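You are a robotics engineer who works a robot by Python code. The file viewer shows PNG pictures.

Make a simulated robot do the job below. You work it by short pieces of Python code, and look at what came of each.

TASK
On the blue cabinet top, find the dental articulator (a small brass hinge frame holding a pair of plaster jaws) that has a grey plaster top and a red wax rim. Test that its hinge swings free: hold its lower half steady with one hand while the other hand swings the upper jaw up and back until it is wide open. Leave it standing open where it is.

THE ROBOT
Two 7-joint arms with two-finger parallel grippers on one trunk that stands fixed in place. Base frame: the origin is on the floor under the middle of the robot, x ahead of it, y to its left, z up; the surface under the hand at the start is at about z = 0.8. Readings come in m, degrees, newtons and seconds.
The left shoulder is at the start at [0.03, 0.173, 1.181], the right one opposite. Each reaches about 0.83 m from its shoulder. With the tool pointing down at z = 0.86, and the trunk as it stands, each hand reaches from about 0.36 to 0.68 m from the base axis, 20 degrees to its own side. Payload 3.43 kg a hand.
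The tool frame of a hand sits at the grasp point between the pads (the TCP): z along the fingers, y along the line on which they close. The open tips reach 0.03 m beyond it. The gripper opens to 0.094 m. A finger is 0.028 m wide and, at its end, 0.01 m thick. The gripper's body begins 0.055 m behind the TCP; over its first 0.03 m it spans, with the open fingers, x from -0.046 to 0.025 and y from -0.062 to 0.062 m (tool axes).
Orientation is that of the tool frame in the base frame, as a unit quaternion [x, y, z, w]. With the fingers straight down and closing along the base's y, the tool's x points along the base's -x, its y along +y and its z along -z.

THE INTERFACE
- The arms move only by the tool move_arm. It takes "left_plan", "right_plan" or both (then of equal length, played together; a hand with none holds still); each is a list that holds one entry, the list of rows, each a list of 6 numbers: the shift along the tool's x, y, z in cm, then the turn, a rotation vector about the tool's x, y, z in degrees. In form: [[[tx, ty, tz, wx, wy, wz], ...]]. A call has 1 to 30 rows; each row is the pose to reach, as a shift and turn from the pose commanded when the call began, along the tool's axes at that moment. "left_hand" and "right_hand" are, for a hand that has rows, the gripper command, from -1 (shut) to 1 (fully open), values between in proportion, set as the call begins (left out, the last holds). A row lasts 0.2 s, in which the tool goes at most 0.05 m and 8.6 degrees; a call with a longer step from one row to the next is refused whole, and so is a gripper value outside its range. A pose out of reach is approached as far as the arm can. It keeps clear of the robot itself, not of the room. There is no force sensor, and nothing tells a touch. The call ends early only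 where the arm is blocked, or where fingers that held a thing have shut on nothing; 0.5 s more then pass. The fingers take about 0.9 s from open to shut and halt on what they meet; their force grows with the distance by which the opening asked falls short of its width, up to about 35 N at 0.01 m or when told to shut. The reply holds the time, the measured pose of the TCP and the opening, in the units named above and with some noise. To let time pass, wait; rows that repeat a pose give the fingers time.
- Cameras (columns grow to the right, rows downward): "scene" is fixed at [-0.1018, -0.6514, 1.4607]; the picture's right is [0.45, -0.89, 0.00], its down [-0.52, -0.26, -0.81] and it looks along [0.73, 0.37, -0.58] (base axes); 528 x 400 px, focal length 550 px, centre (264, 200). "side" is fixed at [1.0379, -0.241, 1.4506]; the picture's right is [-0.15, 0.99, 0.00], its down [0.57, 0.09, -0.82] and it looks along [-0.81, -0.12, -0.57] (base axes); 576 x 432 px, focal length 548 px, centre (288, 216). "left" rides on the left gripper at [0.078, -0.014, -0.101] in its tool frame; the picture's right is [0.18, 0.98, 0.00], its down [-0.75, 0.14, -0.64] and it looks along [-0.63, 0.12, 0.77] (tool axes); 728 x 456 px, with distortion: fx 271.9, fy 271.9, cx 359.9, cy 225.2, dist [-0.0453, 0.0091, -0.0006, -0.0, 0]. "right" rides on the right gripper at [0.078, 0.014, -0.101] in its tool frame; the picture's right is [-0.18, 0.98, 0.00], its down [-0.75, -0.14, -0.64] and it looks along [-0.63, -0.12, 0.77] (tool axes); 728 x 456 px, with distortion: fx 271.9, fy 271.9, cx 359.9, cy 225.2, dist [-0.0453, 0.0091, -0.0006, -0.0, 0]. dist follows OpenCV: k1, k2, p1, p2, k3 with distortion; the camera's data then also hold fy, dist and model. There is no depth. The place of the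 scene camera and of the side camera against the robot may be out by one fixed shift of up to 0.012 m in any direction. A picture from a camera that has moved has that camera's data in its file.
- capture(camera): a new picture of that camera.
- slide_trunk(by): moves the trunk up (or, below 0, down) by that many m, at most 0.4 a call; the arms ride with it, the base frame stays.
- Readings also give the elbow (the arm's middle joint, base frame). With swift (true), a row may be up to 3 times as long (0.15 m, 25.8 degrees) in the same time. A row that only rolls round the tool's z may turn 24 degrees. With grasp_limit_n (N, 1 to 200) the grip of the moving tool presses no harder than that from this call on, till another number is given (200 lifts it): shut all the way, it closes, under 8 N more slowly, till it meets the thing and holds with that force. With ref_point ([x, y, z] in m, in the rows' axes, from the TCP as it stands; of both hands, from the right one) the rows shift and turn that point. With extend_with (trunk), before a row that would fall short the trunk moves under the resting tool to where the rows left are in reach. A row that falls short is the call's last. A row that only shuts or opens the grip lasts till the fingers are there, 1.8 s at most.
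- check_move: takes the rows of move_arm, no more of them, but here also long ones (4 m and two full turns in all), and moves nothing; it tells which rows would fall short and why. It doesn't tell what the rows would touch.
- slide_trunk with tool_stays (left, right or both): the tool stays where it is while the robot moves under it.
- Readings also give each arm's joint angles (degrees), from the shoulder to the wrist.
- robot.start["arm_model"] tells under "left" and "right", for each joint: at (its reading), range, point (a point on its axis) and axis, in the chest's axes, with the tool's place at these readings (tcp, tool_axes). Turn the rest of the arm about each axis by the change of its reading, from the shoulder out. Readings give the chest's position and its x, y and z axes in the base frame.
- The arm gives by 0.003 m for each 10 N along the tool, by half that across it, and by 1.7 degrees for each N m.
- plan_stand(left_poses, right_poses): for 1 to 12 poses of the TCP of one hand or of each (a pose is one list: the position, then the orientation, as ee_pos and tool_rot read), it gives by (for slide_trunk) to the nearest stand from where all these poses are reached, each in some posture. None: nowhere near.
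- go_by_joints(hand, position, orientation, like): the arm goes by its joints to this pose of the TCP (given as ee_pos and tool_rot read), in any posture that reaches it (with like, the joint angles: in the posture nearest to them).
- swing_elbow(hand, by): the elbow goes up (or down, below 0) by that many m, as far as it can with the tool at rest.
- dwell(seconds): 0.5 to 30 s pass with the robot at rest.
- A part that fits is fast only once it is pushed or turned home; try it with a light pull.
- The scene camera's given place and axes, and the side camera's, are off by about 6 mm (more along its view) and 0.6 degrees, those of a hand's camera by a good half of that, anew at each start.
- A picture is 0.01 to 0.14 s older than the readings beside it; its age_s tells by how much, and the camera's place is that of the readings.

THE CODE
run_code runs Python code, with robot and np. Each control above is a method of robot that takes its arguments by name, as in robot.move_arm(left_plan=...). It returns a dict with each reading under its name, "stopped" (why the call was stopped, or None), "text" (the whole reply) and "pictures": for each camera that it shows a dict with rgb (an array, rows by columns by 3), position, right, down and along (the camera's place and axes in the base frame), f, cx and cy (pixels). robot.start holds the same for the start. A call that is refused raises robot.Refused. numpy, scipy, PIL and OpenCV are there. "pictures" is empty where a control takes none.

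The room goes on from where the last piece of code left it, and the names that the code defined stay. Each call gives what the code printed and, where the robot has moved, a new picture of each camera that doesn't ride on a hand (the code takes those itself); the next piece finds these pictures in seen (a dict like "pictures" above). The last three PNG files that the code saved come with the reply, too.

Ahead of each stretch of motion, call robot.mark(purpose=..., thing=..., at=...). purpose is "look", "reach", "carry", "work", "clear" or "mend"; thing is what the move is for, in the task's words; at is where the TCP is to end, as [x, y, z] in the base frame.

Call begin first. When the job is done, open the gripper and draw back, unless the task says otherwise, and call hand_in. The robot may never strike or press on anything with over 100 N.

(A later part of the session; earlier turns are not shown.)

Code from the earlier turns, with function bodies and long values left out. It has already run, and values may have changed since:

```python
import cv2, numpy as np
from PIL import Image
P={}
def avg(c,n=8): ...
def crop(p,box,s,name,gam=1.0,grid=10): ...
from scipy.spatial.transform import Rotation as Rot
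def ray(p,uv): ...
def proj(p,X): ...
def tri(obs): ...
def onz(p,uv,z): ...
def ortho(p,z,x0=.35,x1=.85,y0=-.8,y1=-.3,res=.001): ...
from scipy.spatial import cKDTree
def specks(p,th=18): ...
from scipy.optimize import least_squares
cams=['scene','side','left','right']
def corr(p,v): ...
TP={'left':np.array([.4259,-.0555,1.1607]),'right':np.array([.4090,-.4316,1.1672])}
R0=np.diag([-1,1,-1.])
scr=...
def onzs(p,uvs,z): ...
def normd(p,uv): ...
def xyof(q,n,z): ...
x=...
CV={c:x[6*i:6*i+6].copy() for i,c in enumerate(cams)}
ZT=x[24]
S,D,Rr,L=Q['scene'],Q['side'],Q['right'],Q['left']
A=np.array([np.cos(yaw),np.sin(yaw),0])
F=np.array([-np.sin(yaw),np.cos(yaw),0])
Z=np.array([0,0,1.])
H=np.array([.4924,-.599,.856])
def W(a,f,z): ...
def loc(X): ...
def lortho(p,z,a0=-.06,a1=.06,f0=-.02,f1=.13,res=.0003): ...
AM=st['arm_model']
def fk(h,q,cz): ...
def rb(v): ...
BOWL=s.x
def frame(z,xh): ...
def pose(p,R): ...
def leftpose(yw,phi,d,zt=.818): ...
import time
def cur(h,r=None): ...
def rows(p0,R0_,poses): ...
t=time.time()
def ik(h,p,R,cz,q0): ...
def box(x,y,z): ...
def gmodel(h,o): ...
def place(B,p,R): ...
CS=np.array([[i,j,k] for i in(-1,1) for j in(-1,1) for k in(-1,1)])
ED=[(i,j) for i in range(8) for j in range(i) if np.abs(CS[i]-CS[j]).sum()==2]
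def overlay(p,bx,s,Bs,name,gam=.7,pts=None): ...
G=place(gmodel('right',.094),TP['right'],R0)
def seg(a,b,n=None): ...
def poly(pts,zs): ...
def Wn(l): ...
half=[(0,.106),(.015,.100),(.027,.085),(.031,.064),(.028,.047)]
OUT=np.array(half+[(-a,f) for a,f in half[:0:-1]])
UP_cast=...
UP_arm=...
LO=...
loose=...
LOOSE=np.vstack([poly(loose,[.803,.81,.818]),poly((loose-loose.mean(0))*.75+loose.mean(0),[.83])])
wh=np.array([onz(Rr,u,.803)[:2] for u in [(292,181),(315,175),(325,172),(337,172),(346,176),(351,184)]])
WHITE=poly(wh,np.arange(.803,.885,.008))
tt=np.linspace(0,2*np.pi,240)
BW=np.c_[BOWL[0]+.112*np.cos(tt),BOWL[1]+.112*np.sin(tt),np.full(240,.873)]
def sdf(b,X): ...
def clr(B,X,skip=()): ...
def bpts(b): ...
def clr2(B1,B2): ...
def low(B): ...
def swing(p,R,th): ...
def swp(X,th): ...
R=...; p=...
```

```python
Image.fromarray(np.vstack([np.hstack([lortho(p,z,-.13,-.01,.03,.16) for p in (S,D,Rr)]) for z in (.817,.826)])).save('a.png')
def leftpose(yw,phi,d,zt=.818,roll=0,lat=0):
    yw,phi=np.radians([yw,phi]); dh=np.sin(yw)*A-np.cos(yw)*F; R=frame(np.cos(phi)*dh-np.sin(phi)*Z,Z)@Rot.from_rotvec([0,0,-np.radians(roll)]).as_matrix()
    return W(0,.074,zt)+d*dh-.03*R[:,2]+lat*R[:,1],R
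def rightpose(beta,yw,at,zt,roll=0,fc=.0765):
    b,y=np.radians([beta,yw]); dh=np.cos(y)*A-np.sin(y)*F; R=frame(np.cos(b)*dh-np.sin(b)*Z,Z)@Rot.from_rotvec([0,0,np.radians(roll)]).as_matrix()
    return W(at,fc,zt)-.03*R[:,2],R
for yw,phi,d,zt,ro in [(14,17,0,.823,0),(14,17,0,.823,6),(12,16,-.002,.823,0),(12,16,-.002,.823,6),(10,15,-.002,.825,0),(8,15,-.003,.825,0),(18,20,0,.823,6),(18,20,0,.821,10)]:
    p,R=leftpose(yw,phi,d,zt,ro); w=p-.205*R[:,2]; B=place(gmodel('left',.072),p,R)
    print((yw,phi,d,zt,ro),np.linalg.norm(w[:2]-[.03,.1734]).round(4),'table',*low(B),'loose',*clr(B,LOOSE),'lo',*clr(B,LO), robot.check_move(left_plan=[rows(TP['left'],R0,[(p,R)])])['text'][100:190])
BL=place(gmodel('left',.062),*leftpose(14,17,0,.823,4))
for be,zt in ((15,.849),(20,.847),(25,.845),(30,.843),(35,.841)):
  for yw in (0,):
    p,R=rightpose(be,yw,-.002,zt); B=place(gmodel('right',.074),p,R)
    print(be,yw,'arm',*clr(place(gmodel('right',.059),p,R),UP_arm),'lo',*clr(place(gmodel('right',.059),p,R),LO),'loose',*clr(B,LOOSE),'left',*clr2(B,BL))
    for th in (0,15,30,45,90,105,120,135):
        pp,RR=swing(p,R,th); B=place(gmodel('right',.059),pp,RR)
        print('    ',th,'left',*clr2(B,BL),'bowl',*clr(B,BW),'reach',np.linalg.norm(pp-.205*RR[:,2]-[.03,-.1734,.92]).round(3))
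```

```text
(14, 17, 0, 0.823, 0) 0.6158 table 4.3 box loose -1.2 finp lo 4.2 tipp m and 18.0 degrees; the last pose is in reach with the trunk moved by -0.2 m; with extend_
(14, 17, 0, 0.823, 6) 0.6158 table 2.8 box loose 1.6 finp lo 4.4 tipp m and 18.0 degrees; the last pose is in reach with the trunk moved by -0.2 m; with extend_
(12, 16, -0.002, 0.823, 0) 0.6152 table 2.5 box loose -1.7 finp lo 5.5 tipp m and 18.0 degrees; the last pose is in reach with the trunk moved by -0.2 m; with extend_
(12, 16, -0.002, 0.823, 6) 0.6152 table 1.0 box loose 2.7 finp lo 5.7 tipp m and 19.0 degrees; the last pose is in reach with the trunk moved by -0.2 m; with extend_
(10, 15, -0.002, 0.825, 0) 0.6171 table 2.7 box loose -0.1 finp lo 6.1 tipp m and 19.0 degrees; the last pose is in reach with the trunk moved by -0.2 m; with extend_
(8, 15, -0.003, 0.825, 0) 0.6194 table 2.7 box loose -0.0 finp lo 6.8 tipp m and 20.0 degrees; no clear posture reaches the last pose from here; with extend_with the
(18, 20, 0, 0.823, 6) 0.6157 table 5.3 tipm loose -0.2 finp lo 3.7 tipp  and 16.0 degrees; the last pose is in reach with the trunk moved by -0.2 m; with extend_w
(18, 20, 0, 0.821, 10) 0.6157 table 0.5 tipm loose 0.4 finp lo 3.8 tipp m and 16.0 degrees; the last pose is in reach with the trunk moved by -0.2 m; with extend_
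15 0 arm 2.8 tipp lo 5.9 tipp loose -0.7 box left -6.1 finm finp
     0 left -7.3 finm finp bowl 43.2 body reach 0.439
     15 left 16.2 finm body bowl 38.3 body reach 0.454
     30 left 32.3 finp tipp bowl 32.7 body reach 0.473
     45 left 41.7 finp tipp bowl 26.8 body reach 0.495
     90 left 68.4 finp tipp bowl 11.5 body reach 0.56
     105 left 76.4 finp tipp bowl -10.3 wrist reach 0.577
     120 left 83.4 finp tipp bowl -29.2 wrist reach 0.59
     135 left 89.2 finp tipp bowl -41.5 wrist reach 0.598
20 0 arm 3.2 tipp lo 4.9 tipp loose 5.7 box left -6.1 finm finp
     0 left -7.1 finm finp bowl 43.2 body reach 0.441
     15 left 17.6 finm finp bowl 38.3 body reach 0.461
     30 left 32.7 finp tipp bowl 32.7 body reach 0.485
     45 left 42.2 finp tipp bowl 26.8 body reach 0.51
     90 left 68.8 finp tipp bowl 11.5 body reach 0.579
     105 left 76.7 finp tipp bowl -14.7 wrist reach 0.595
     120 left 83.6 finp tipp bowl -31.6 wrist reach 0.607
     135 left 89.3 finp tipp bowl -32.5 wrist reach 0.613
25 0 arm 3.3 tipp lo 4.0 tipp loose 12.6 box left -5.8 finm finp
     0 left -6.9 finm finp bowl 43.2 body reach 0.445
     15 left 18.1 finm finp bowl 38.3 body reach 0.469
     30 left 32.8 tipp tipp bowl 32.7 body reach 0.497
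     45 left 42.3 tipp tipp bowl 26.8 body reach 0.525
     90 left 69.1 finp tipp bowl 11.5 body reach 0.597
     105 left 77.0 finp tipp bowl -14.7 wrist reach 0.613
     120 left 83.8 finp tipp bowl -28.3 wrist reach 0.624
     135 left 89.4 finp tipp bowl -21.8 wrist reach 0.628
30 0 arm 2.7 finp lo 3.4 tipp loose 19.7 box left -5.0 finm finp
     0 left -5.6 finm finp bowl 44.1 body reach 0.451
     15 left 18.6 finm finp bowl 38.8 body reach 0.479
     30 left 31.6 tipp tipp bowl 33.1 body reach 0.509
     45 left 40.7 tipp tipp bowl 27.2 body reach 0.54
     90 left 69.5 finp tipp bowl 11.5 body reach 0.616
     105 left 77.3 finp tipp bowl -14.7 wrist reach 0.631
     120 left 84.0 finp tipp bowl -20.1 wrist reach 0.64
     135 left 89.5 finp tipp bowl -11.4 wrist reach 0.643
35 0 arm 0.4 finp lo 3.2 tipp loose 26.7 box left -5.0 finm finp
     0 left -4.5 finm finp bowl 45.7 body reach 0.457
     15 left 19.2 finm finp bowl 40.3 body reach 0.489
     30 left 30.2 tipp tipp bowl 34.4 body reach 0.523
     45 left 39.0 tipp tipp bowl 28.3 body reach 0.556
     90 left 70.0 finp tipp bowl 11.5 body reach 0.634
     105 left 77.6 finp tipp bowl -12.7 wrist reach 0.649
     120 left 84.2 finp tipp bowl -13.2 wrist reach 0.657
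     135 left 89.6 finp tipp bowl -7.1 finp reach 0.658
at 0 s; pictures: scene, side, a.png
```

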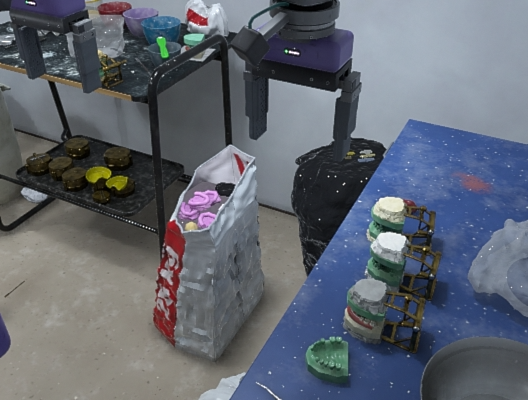

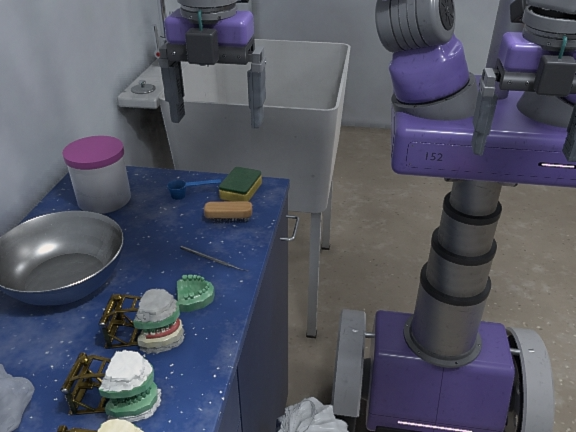

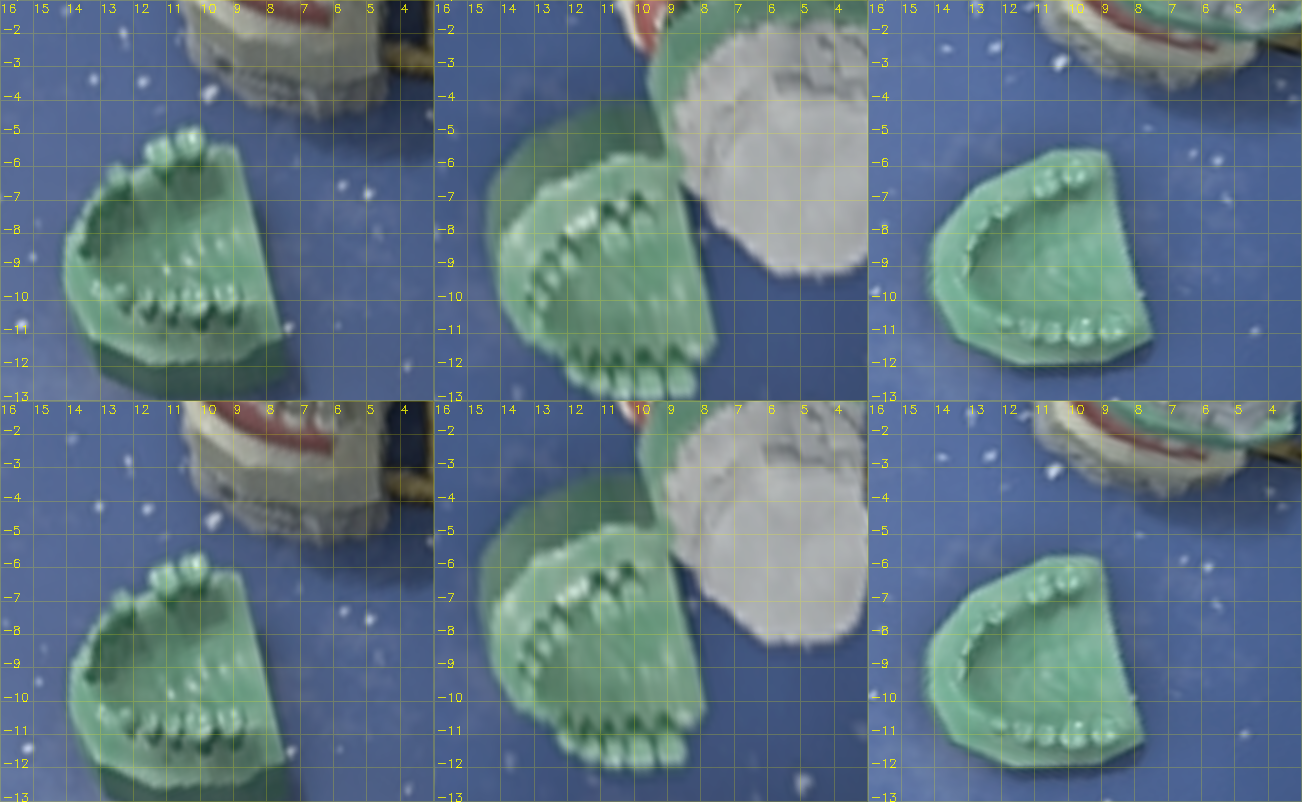

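```python
from scipy.spatial.transform import Slerp
lo_=np.array([(-.1113,.0747),(-.1198,.1149),(-.1117,.1343),(-.0952,.1416),(-.0807,.1407),(-.0655,.1283),(-.055,.1044),(-.0555,.0893)])
teeth=[(-.0635,.102,.832),(-.0675,.110,.832),(-.075,.123,.829),(-.083,.13,.829)]
LOOSE=Wn(np.vstack([poly(lo_,[.803,.81,.8155])]+[np.array([(a+.004*np.cos(t),f+.004*np.sin(t),zz) for t in np.linspace(0,6.28,10) for zz in (z,z-.005,z-.01)]) for a,f,z in teeth]))
PIN=W(0,.065,.858)
def rpose(psi,th=0,depth=.010,xo=0,lat=0):
    s=np.radians(psi); R=frame(-np.sin(s)*F-np.cos(s)*Z,-F)
    return swp(PIN,th)-(.03-depth)*R[:,2]+xo*R[:,0]+lat*A,R
for yw,phi,d,zt,ro in [(14,18,.003,.822,0),(14,18,.003,.822,4),(16,18,.004,.822,0),(16,18,.004,.822,4),(18,19,.004,.822,4),(12,18,.002,.822,4)]:
    p,R=leftpose(yw,phi,d,zt,ro); w=p-.205*R[:,2]; B=place(gmodel('left',.072),p,R)
    print((yw,phi,d,zt,ro),np.linalg.norm(w-[.03,.1734,.931]).round(4),'table',*low(B),'loose',*clr(B,LOOSE),'lo',*clr(B,LO), robot.check_move(left_plan=[rows(TP['left'],R0,[(p+.25*Z,R)])])['text'][:200])
LG=leftpose(14,18,.003,.822,3); BL=place(gmodel('left',.062),*LG)
for psi in (10,15,20,25,30):
    RG=rpose(psi); B=place(gmodel('right',.08),*RG)
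    pe,Re=rpose(psi,120)
    print(psi,clr2(B,BL),clr(B,WHITE),np.linalg.norm(pe-.205*Re[:,2]-[.03,-.1734,.931]).round(3))
    up=lambda q:(q[0]+.25*Z,q[1])
    rp=[(RG[0]+.07*Z,RG[1]),RG]+[rpose(psi,t) for t in (30,60,90,120)]
    lp=[(LG[0]-.06*LG[1][:,2],LG[1])]+[LG]*5
    print('   ',robot.check_move(left_plan=[rows(TP['left'],R0,list(map(up,lp)))],right_plan=[rows(TP['right'],R0,list(map(up,rp)))])['text'][:600])
```

```text
(14, 18, 0.003, 0.822, 0) 0.6209 table 5.1 box loose -0.0 finp lo 3.5 tipp left hand would fall short: row 1 (row 1: the arm would meet the other arm; short by 0.026 m and 7.0 degrees; no clear posture reaches the last pose from here; with extend_with the robot looks for a p
(14, 18, 0.003, 0.822, 4) 0.6209 table 4.0 box loose -0.8 finp lo 3.6 tipp left hand would fall short: row 1 (row 1: the arm would meet the other arm; short by 0.026 m and 7.0 degrees; no clear posture reaches the last pose from here; with extend_with the robot looks for a p
(16, 18, 0.004, 0.822, 0) 0.6198 table 5.1 box loose -1.5 finp lo 3.1 tipp left hand would fall short: row 1 (row 1: the arm would meet the other arm; short by 0.03 m and 8.0 degrees; the last pose is in reach with the trunk moved by 0.05 m; with extend_with the robot looks 
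(16, 18, 0.004, 0.822, 4) 0.6198 table 4.0 box loose -2.0 finp lo 3.2 tipp left hand would fall short: row 1 (row 1: the arm would meet the other arm; short by 0.028 m and 8.0 degrees; the last pose is in reach with the trunk moved by 0.05 m; with extend_with the robot looks
(18, 19, 0.004, 0.822, 4) 0.6192 table 5.7 tipm loose -3.6 finp lo 3.0 tipp left hand would fall short: row 1 (row 1: the arm would meet the other arm; short by 0.032 m and 9.0 degrees; the last pose is in reach with the trunk moved by 0.05 m; with extend_with the robot looks
(12, 18, 0.002, 0.822, 4) 0.6223 table 4.0 box loose 0.7 finp lo 3.9 tipp left hand would fall short: row 1 (row 1: the arm would meet the other arm; short by 0.022 m and 6.0 degrees; no clear posture reaches the last pose from here; with extend_with the robot looks for a p
10 (np.float64(3.7), 'tipp', 'finp') (np.float64(31.4), 'finm') 0.657
    right hand would fall short: row 5, 6 (row 5: the arm is stretched; short by 0.018 m and 0.0 degrees; no clear posture reaches the last pose from here; it does with the tool turned by [-19.0, -23.0, 4.0] degrees about the base axes; with extend_with the robot looks for a place from which the rows are in reach)
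15 (np.float64(3.9), 'tipp', 'tipp') (np.float64(31.4), 'finm') 0.642
    right hand would fall short: row 6 (row 6: the arm is stretched; short by 0.029 m and 0.0 degrees; the last pose is in reach with the trunk moved by 0.1 m; with extend_with the robot looks for a place from which the rows are in reach)
20 (np.float64(3.6), 'tipp', 'tipp') (np.float64(31.4), 'finm') 0.627
    right hand would fall short: row 6 (row 6: the arm is stretched; short by 0.003 m and 0.0 degrees; the last pose is in reach with the trunk moved by 0.05 m; with extend_with the robot looks for a place from which the rows are in reach)
25 (np.float64(0.8), 'box', 'cam') (np.float64(31.5), 'finm') 0.612
    every row is in reach
30 (np.float64(-0.1), 'box', 'cam') (np.float64(31.7), 'finm') 0.598
    every row is in reach
at 0 s; pictures: scene, side
```

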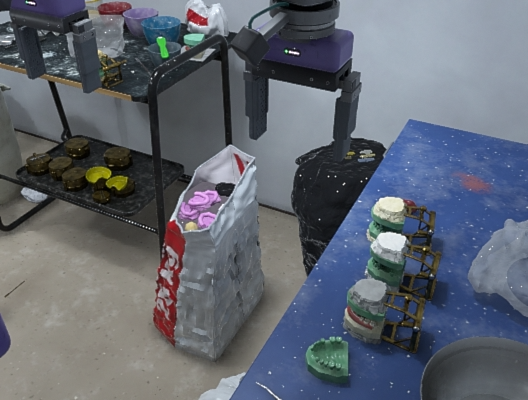

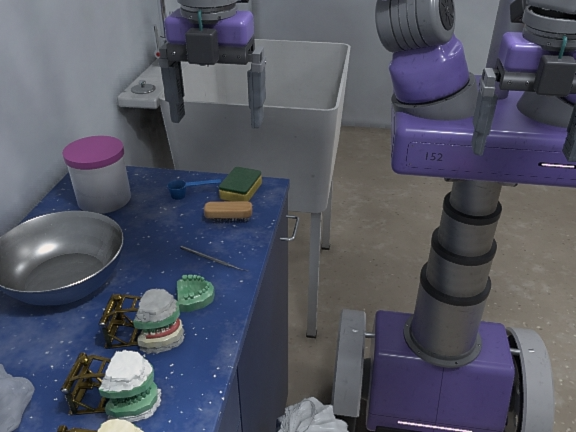

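```python
def ease(n,r=.25):
    t=np.linspace(0,1,1001); v=np.clip(np.minimum(t,1-t)/r,0,1); v=.5-.5*np.cos(np.pi*v); v=.15+.85*v; s=np.r_[0,np.cumsum((v[1:]+v[:-1])/2)]; s/=s[-1]
    return np.interp(np.arange(1,n+1)/n,t,s)
def line(a,b,ss):
    sl=Slerp([0,1],Rot.from_matrix([a[1],b[1]])); return [(a[0]+(b[0]-a[0])*s,sl(min(1,max(0,s))).as_matrix()) for s in ss]
def gcmd(o): return 2*o/.094-1
CMD={'left':(TP['left'],R0),'right':(TP['right'],R0)}
DZ=.26
LG=leftpose(12,17,.001,.823,2); LPRE=(LG[0]-.055*LG[1][:,2]+.014*Z,LG[1])
RG=rpose(15); RPRE=(RG[0]+.065*Z,RG[1])
up=lambda q:(q[0]+DZ*Z,q[1])
n=24
lp=line(CMD['left'],up(LPRE),ease(n)); rp=line(CMD['right'],up(RPRE),ease(n))
B=place(gmodel('left',.072),*LPRE); print(LPRE[0],RPRE[0],clr(B,LOOSE),clr(B,LO),clr(B,UP_cast),low(B))
for i in range(8,n,2): print(i,clr2(place(gmodel('left',.072),*lp[i+1]),place(gmodel('right',.082),*rp[i+1])))
print(max(np.degrees(Rot.from_matrix(a[1].T@b[1]).magnitude()) for a,b in zip(lp,lp[1:])))
print(robot.check_move(left_plan=[rows(*CMD['left'],lp+[up(LG)]*6)],right_plan=[rows(*CMD['right'],rp+[up(RPRE),up(RG)]+[up(rpose(ps,t)) for ps,t in((15,40),(20,80),(26,110),(30,130))])])['text'])
ql=np.array(AM['left']['at']);qr=np.array(AM['right']['at'])
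for i in range(2,n,3):
    ql,e=ik('left',*lp[i],1.1814,ql);qr,e2=ik('right',*rp[i],1.1814,qr); print(ql.round(),qr.round(),round(e+e2,2))
```

```text
[ 0.4583 -0.4494  0.8619] [ 0.4843 -0.5293  0.9423] (np.float64(14.5), 'tipp') (np.float64(40.6), 'tipm') (np.float64(30.8), 'tipm') (np.float64(33.8), 'box')
8 (np.float64(161.1), 'tipm', 'finp')
10 (np.float64(144.0), 'tipm', 'finp')
12 (np.float64(130.1), 'cam', 'wrist')
14 (np.float64(120.4), 'cam', 'wrist')
16 (np.float64(96.3), 'tipp', 'tipp')
18 (np.float64(74.0), 'tipp', 'tipp')
20 (np.float64(61.8), 'tipp', 'tipp')
22 (np.float64(57.8), 'tipp', 'tipp')
6.641948309955619
every row is in reach
[-39.  39.  -6.  86.  -9.  67.  43.] [ 22.  17.  -4.  86. -19.  70. -25.] 0.0
[-35.  44.  -1.  79.  -0.  67.  53.] [ 24.  19.  -1.  81. -22.  73. -37.] 0.0
[-32.  50.   4.  74.   9.  61.  65.] [ 27.  22.   4.  75. -26.  76. -51.] 0.0
[-30.  55.  10.  72.  17.  49.  75.] [ 30.  25.   9.  70. -31.  78. -65.] 0.0
[-29.  61.  16.  72.  26.  34.  82.] [ 34.  28.  17.  65. -37.  81. -79.] 0.01
[-29.  68.  23.  70.  37.  17.  83.] [ 39.  31.  26.  60. -45.  83. -94.] 0.0
[-28.  79.  37.  65.  44.  -0.  79.] [  43.   34.   35.   56.  -52.   85. -106.] 0.0
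[-28.  84.  44.  61.  40.  -7.  81.] [  43.   35.   37.   55.  -54.   85. -111.] 0.0
at 0 s; pictures: scene, side
```

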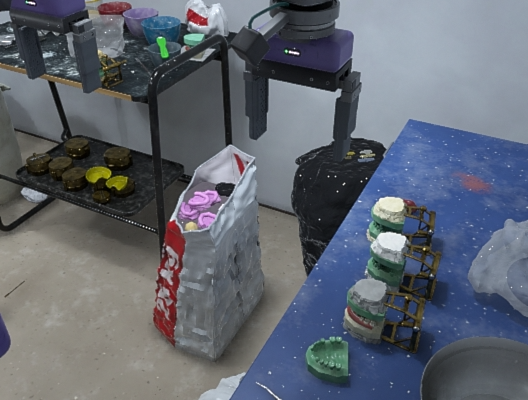

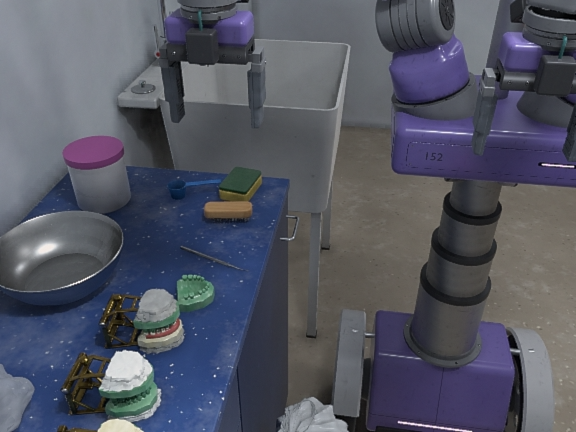

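```python
def meas(h,r): return np.array(r[h+'_ee_pos']),Rot.from_quat(r[h+'_tool_rot']).as_matrix()
def go(lp=None,rp=None,**k):
    global last
    if lp: k['left_plan']=[rows(*CMD['left'],lp)]
    if rp: k['right_plan']=[rows(*CMD['right'],rp)]
    last=r=robot.move_arm(**k)
    if lp: CMD['left']=lp[-1]
    if rp: CMD['right']=rp[-1]
    print(r['text']); print('stopped',r['stopped'])
    for h in CMD:
        p,R=meas(h,r); d=p-CMD[h][0]; print(h,'err mm (a,f,z)',(1000*np.array([d@A,d@F,d[2]])).round(1),'deg',np.degrees(Rot.from_matrix(CMD[h][1].T@R).as_rotvec()).round(2))
    return r
robot.mark(purpose='reach',thing='dental articulator with the grey plaster top and red wax rim',at=list(map(float,LPRE[0])))
r=go(lp,rp,left_hand=gcmd(.073),right_hand=gcmd(.082))
```

```text
t: 5.3
left_ee_pos: [0.4586, -0.4493, 1.1221]
left_tool_rot: [0.662, -0.457, 0.476, 0.355]
left_opening: 0.0732
left_joint angles: [-26.1, 85.7, 48.3, 61.1, 50.9, -8.3, 66.2]
left_elbow: [0.3106, 0.0163, 1.2393]
right_ee_pos: [0.4845, -0.5292, 1.2011]
right_tool_rot: [0.739, -0.662, 0.095, 0.086]
right_opening: 0.0819
right_joint angles: [28.2, 32.0, 6.1, 54.3, -34.7, 78.7, -117.9]
right_elbow: [0.2107, -0.3493, 1.3894]
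left joints allow a turn about the tool's z of: [360.0, -160.0]
right joints allow a turn about the tool's z of: [310.0, -60.0]
trunk travel left (down, up): [-0.298, 0.112]
chest position: [0.0004, 0.0002, 1.1815]
chest axes: [[1.0, 0.0, 0.0], [0.0, 1.0, 0.0], [0.0, 0.0, 1.0]]
stopped None
left err mm (a,f,z) [0.3 0.1 0.2] deg [ 0.07 -0.13 -0.12]
right err mm (a,f,z) [ 0.2  0.1 -1.2] deg [-0.16 -0.28  0.29]
at 5 s; pictures: scene, side
```

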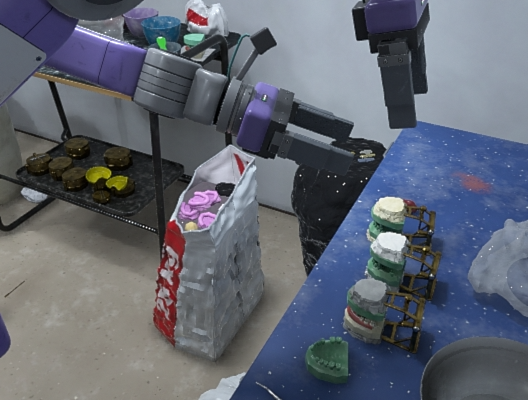

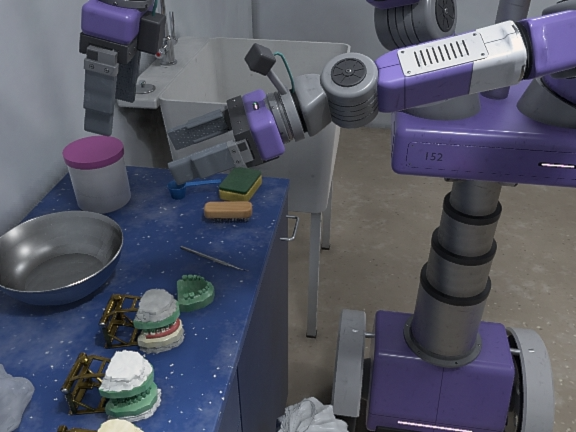

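```python
RAW=[dict(P)]; POS=[{'left':(TP['left'],R0),'right':(TP['right'],R0)}]
def snap(n=5):
    global S,D,Rr,L,raw
    raw={}
    for c in cams:
        ps=[robot.capture(camera=c)['pictures'][c] for i in range(n)]
        p=dict(ps[-1]); p['rgb']=np.clip(np.mean([q['rgb'] for q in ps],0),0,255).astype(np.uint8)
        for k in('position','right','down','along'): p[k]=np.mean([q[k] for q in ps],0)
        raw[c]=p
    S,D,L,Rr=[corr(raw[c],CV[c]) for c in cams]; RAW.append(raw)
snap()
print('sink legs',onz(D,(312,335),0),onz(D,(326,249),0),'sink rim',onz(D,(338,110),.9),'cab corner',onz(D,(290,179),ZT))
GL=place(gmodel('left',.073),*meas('left',last));GR=place(gmodel('right',.082),*meas('right',last))
overlay(S,(200,0,450,190),5,[GL,GR],'a.png');overlay(D,(60,0,340,200),5,[GL,GR],'b.png')
Image.fromarray(np.vstack([L['rgb'],Rr['rgb']])).save('c.png')
```

```text
sink legs [-0.2961 -0.3654  0.    ] [-0.7863 -0.3649  0.    ] sink rim [-0.1848 -0.3114  0.9   ] cab corner [-0.0135 -0.4008  0.8019]
at 5 s; pictures: a.png, b.png, c.png
```

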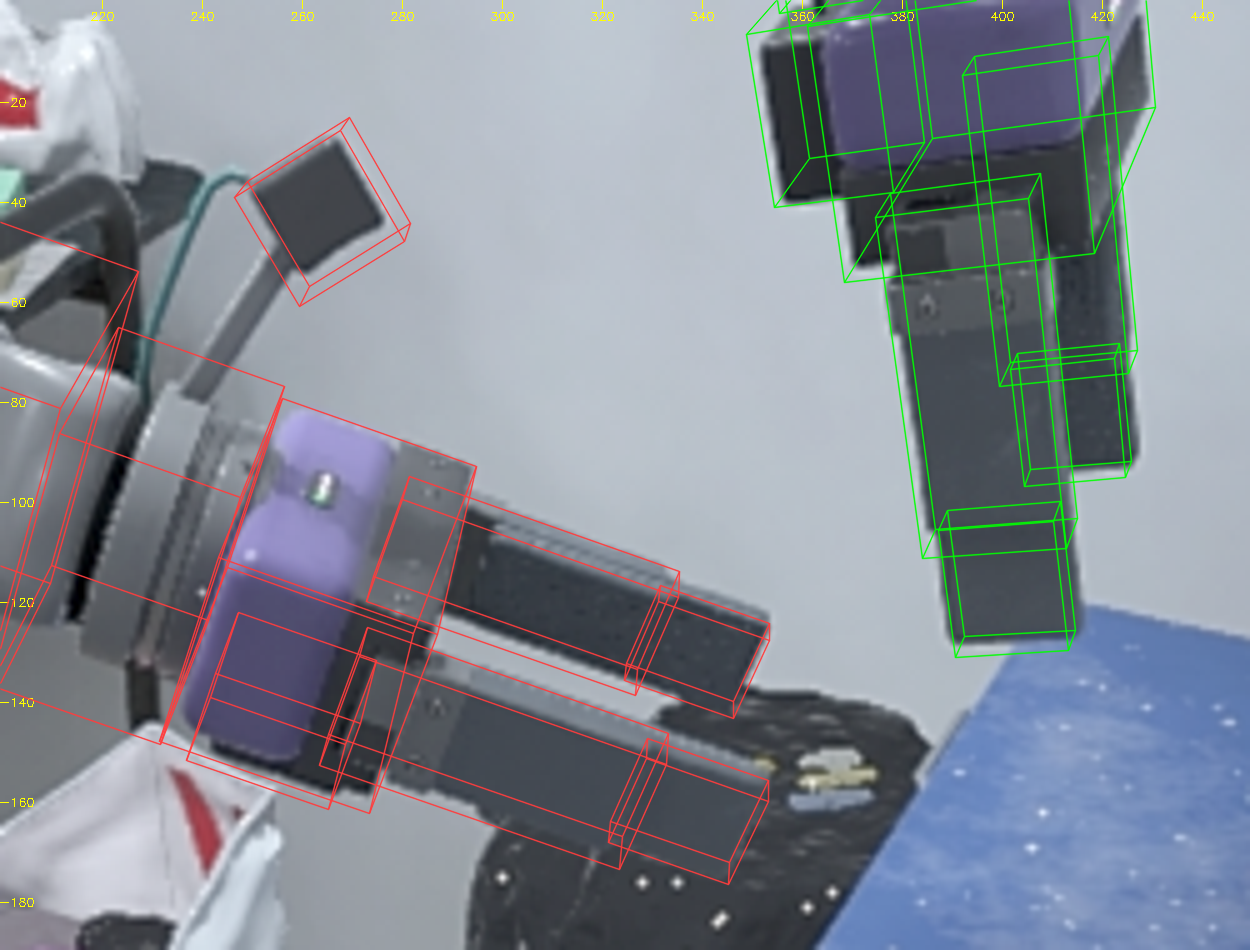

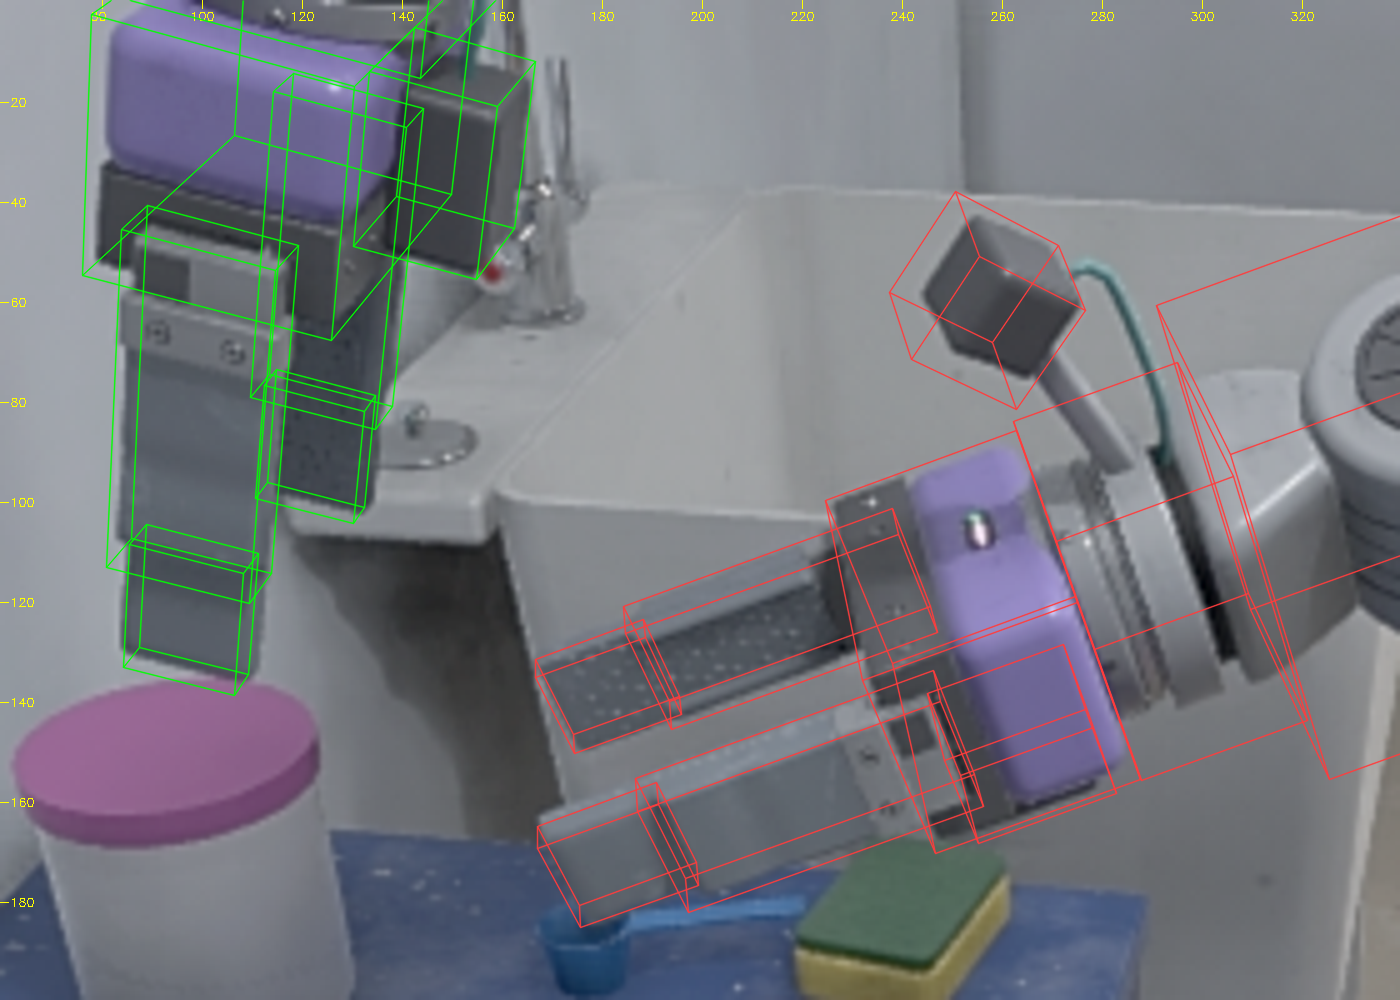

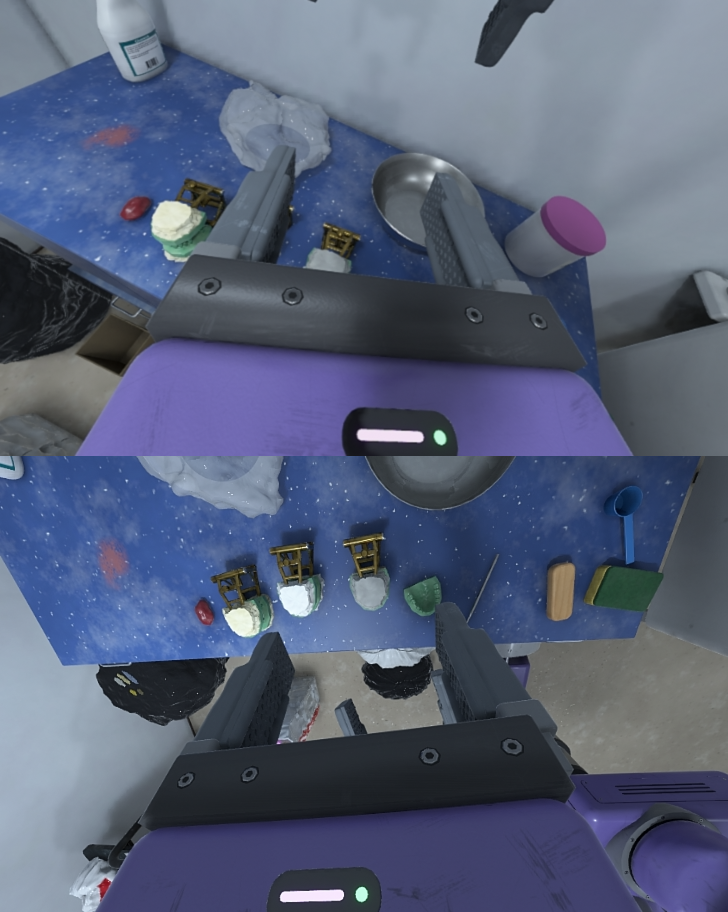

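```python
robot.mark(purpose='reach',thing='dental articulator with the grey plaster top and red wax rim',at=list(map(float,LPRE[0])))
last=robot.slide_trunk(by=-DZ); print(last['text'])
CMD={'left':LPRE,'right':RPRE}
snap()
GL=place(gmodel('left',.073),*meas('left',last));GR=place(gmodel('right',.082),*meas('right',last))
crop(L,(220,40,520,300),4,'a.png',.8);crop(Rr,(220,40,520,300),4,'b.png',.8)
Image.fromarray(np.hstack([overlay(L,(220,40,520,300),3,[],None,pts=np.vstack([UP_cast,LO,LOOSE])[::2]),overlay(Rr,(220,40,520,300),3,[],None,pts=np.vstack([UP_cast,LO,LOOSE,seg(H-.03*A,H+.03*A)])[::2])])).save('c.png')
```

```text
t: 9.2
left_ee_pos: [0.4584, -0.4496, 0.8621]
left_tool_rot: [0.661, -0.458, 0.476, 0.355]
left_opening: 0.0732
left_joint angles: [-25.5, 86.3, 49.7, 61.2, 52.8, -8.9, 62.9]
left_elbow: [0.3121, 0.0213, 0.9751]
right_ee_pos: [0.4831, -0.5288, 0.9428]
right_tool_rot: [0.738, -0.662, 0.095, 0.086]
right_opening: 0.0819
right_joint angles: [28.5, 31.9, 6.7, 54.5, -35.1, 78.7, -117.6]
right_elbow: [0.2093, -0.3455, 1.1306]
trunk travel left (down, up): [-0.038, 0.372]
chest position: [0.0005, 0.0004, 0.922]
chest axes: [[1.0, 0.0, 0.0], [0.0, 1.0, 0.0], [0.0, 0.0, 1.0]]
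at 9 s; pictures: scene, side, a.png, b.png, c.png
```

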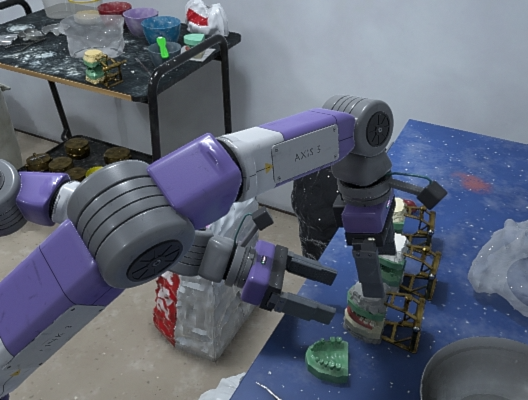

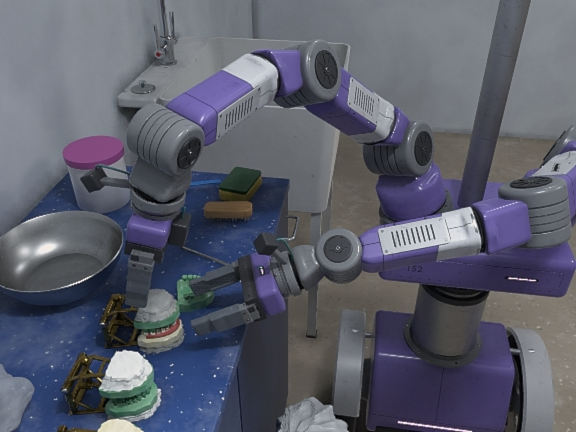

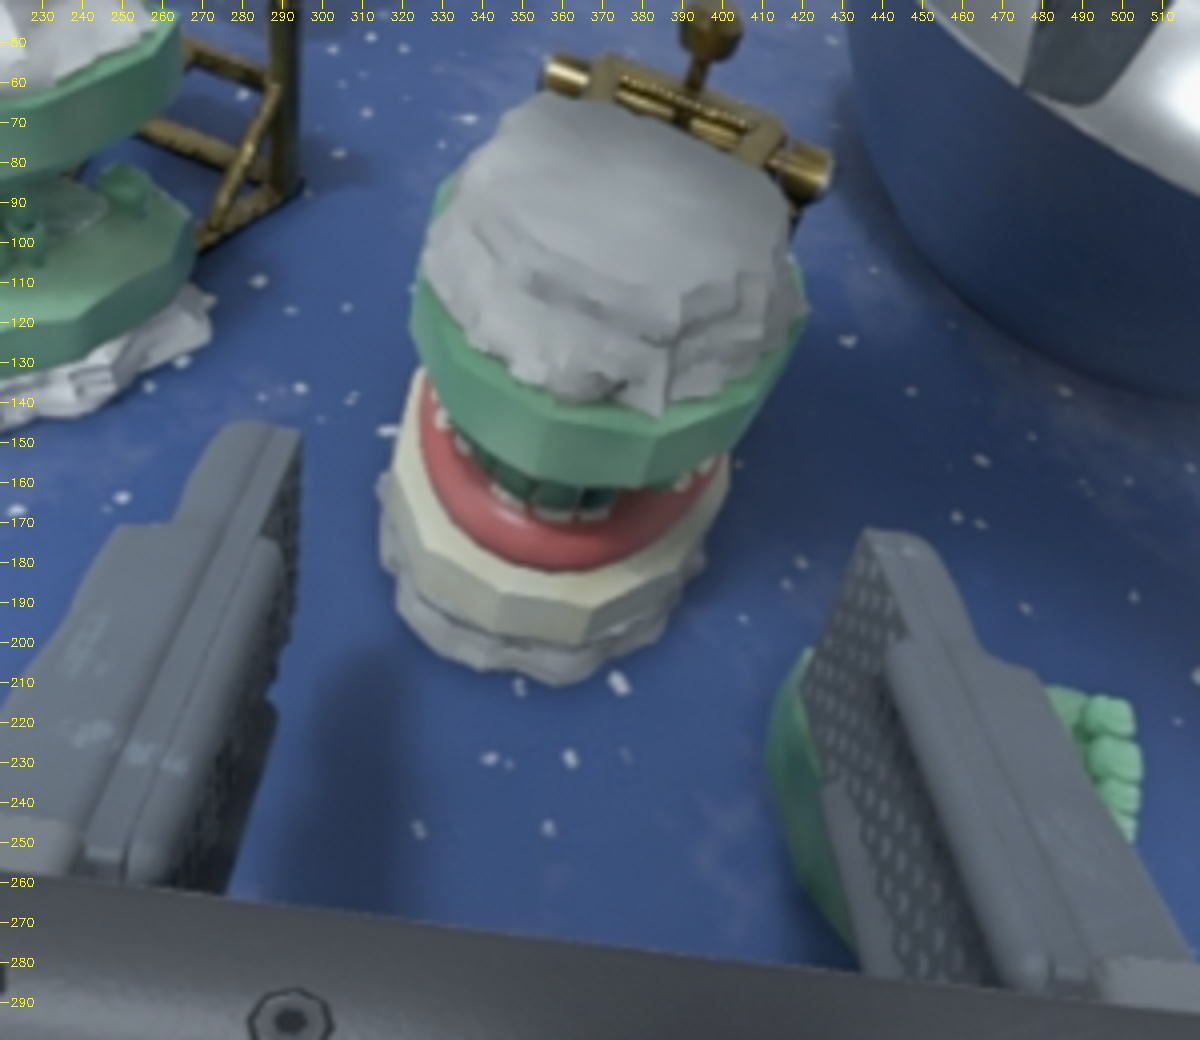

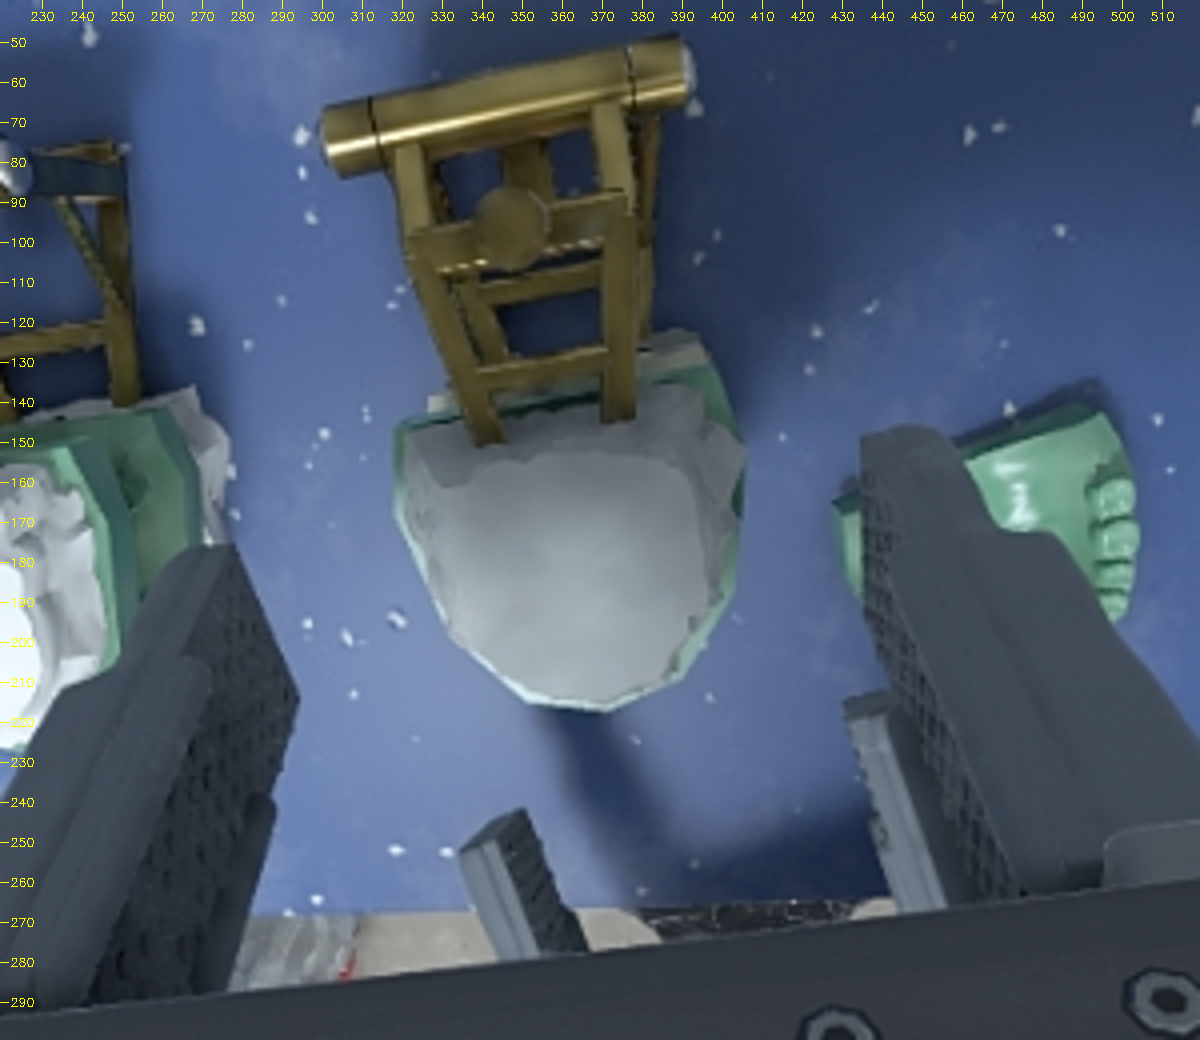

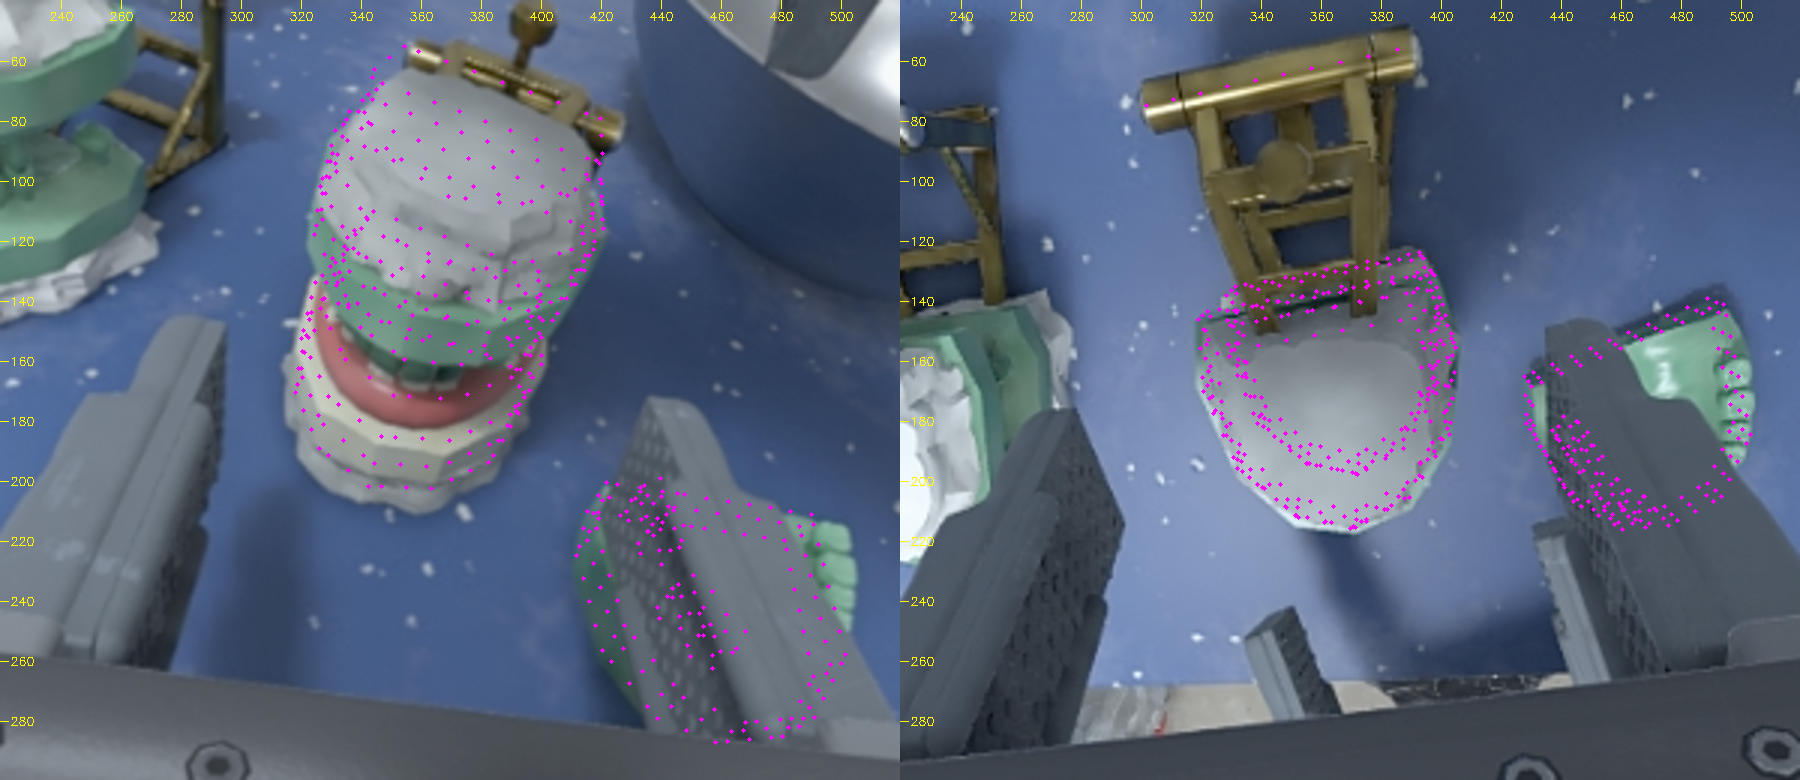

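```python
views=[('scene',RAW[0]['scene']),('side',RAW[0]['side'])]+[(c,RAW[i][c]) for i in range(3) for c in('left','right')]
NV=[];curv=[]
for c,p in views:
    s=specks(p,14); n_=normd(p,s[:,:2]); xy=xyof(corr(p,CV[c]),n_,ZT); m=(xy[:,1]<-.41)&(xy[:,1]>-.85)&(xy[:,0]>.1)&(xy[:,0]<1.1)
    NV.append(n_[m]);curv.append(xy[m])
x2=np.r_[x,np.zeros(36)]
def getQ(x): 
    Qs=[]
    for k,(c,p) in enumerate(views):
        i=cams.index(c); v=x[6*i:6*i+6]+(x[29+6*(k-2):35+6*(k-2)] if k>=2 else 0); Qs.append(corr(p,v))
    return Qs
for th in (.003,.002,.0015):
    pairs=[]
    for a in range(8):
        for b in range(a+1,8):
            d,j=cKDTree(curv[b]).query(curv[a]); m=d<th; pairs.append((a,b,np.nonzero(m)[0],j[m]))
    def res(x):
        Qs=getQ(x); xy=[xyof(Qs[k],NV[k],x[24]) for k in range(8)]
        r=[((xy[a][i]-xy[b][j])/.001).ravel() for a,b,i,j in pairs]
        for c,h,sx,(sy,k),uv in scr:
            X=TP[h]+R0@np.array([sx*x[25],sy*x[26+k],x[28]])
            r.append((proj(Qs[cams.index(c)],X)[0]-uv)/(0.7 if c in('scene','side') else 3))
        for i,c in enumerate(cams):
            s=(.008,.008) if i<2 else (.002,.004)
            r.append(x[6*i:6*i+3]/s[0]); r.append(x[6*i+3:6*i+6]/s[1])
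        r.append((x[29:].reshape(6,6)/([.0004]*3+[.001]*3)).ravel())
        return np.concatenate(r)
    sol=least_squares(res,x2,loss='soft_l1',x_scale=.01); x2=sol.x
    Qs=getQ(x2); curv=[xyof(Qs[k],NV[k],x2[24]) for k in range(8)]
    print(sum(len(p[2]) for p in pairs),np.sqrt(np.mean(sol.fun**2)))
print(x2[:24].reshape(4,6),x2[24:29],x2[29:].reshape(6,6)); print(np.sqrt(np.diag(np.linalg.inv(sol.jac.T@sol.jac)))[:29])
CV={c:x2[6*i:6*i+6].copy() for i,c in enumerate(cams)}; ZT=x2[24]
S0,D0,L0,Rr0,L1,R1,L2,R2=Qs
for n_,o in [('barrel -a end',[(R2,(391,56)),(L2,(426,83)),(S0,(415.5,328.7))]),('barrel +a end',[(R2,(302,75)),(L2,(356.5,57)),(D0,(102,323))]),('screw top',[(R2,(347.3,96.3)),(S0,(407.8,296)),(D0,(117,295.5))]),
 ('up green -a corner',[(R2,(397,132)),(S0,(383.5,315.3)),(Rr0,(286,128.5))]),('up green +a corner',[(R2,(318,147)),(D0,(133,321))]),
 ('up front top',[(L2,(356,144.5)),(R2,(371.5,217.5))]),('up front-a top',[(L2,(383,146.5)),(R2,(389.5,209))]),
 ('lo front top',[(L2,(343.5,187.5)),(L0,(51.5,53.5))]),('lo -a top',[(L2,(367.5,191.5)),(L0,(41.5,41))]),('lo +a top',[(L2,(325,176)),(L0,(55.5,66))]),('lo -a2 top',[(L2,(390,181)),(L0,(23,29.5)),(S0,(355,327))]),
 ('loose corner',[(R2,(431,168)),(S0,(347.5,342)),(D0,(177.5,303.5))])]:
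    X,e=tri(o);print(n_,loc(X),e)
Image.fromarray(np.vstack([np.hstack([lortho(L2,z,-.08,.06,.0,.14,.0003) for z in (ZT+.002,.812,.822)]),np.hstack([lortho(R2,z,-.08,.06,-.01,.13,.0003) for z in (.816,.856,.8635)])])).save('a.png')
```

```text
902 0.47626757551229215
1077 0.42881462113418106
1145 0.37721154424924075
[[-0.0026  0.0018  0.0031 -0.0078  0.0004 -0.0029]
 [ 0.0014  0.0084  0.0059  0.0032 -0.0041 -0.0022]
 [-0.0009 -0.      0.0016 -0.0039  0.0032 -0.    ]
 [ 0.0013  0.0003  0.0001 -0.0025 -0.0056 -0.0013]] [ 0.8001  0.0238  0.0216  0.0394 -0.0637] [[-0.0002  0.      0.0005  0.0006  0.0005  0.0008]
 [-0.0001 -0.0001  0.0003  0.0001 -0.0001 -0.0003]
 [ 0.0008  0.0003 -0.0003 -0.0005 -0.0005 -0.0006]
 [ 0.0002  0.0001 -0.0003 -0.0001  0.001  -0.0001]
 [-0.0003 -0.0004 -0.     -0.0002  0.0002 -0.0001]
 [-0.      0.      0.     -0.0002 -0.0017  0.0003]]
[0.0008 0.0007 0.001  0.0006 0.001  0.0007 0.0009 0.0008 0.0009 0.0007
 0.0012 0.0007 0.0004 0.0004 0.0007 0.0008 0.0008 0.0011 0.0004 0.0005
 0.0007 0.0008 0.0011 0.0011 0.0007 0.0006 0.0003 0.0003 0.0008]
barrel -a end [-0.0303  0.      0.8554] [0.0001, 0.0004, 0.0005]
barrel +a end [0.0297 0.0002 0.8563] [0.0006, 0.0007, 0.0006]
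screw top [-0.0002  0.0192  0.8841] [0.0005, 0.0009, 0.0005]
up green -a corner [-0.0279  0.0471  0.8609] [0.0004, 0.0006, 0.0009]
up green +a corner [0.029  0.0469 0.8624] [0.0001, 0.0001]
up front top [0.0007 0.1077 0.8616] [0.0001, 0.0001]
up front-a top [-0.0142  0.1024  0.8625] [0.0002, 0.0002]
lo front top [0.0021 0.0979 0.8123] [0.0007, 0.0007]
lo -a top [-0.0148  0.1028  0.822 ] [0.0001, 0.0001]
lo +a top [0.0158 0.104  0.8235] [0.0005, 0.0005]
lo -a2 top [-0.0272  0.0848  0.8208] [0.0007, 0.0007, 0.0002]
loose corner [-0.0558  0.0886  0.817 ] [0.0006, 0.0003, 0.0003]
at 9 s; pictures: a.png
```

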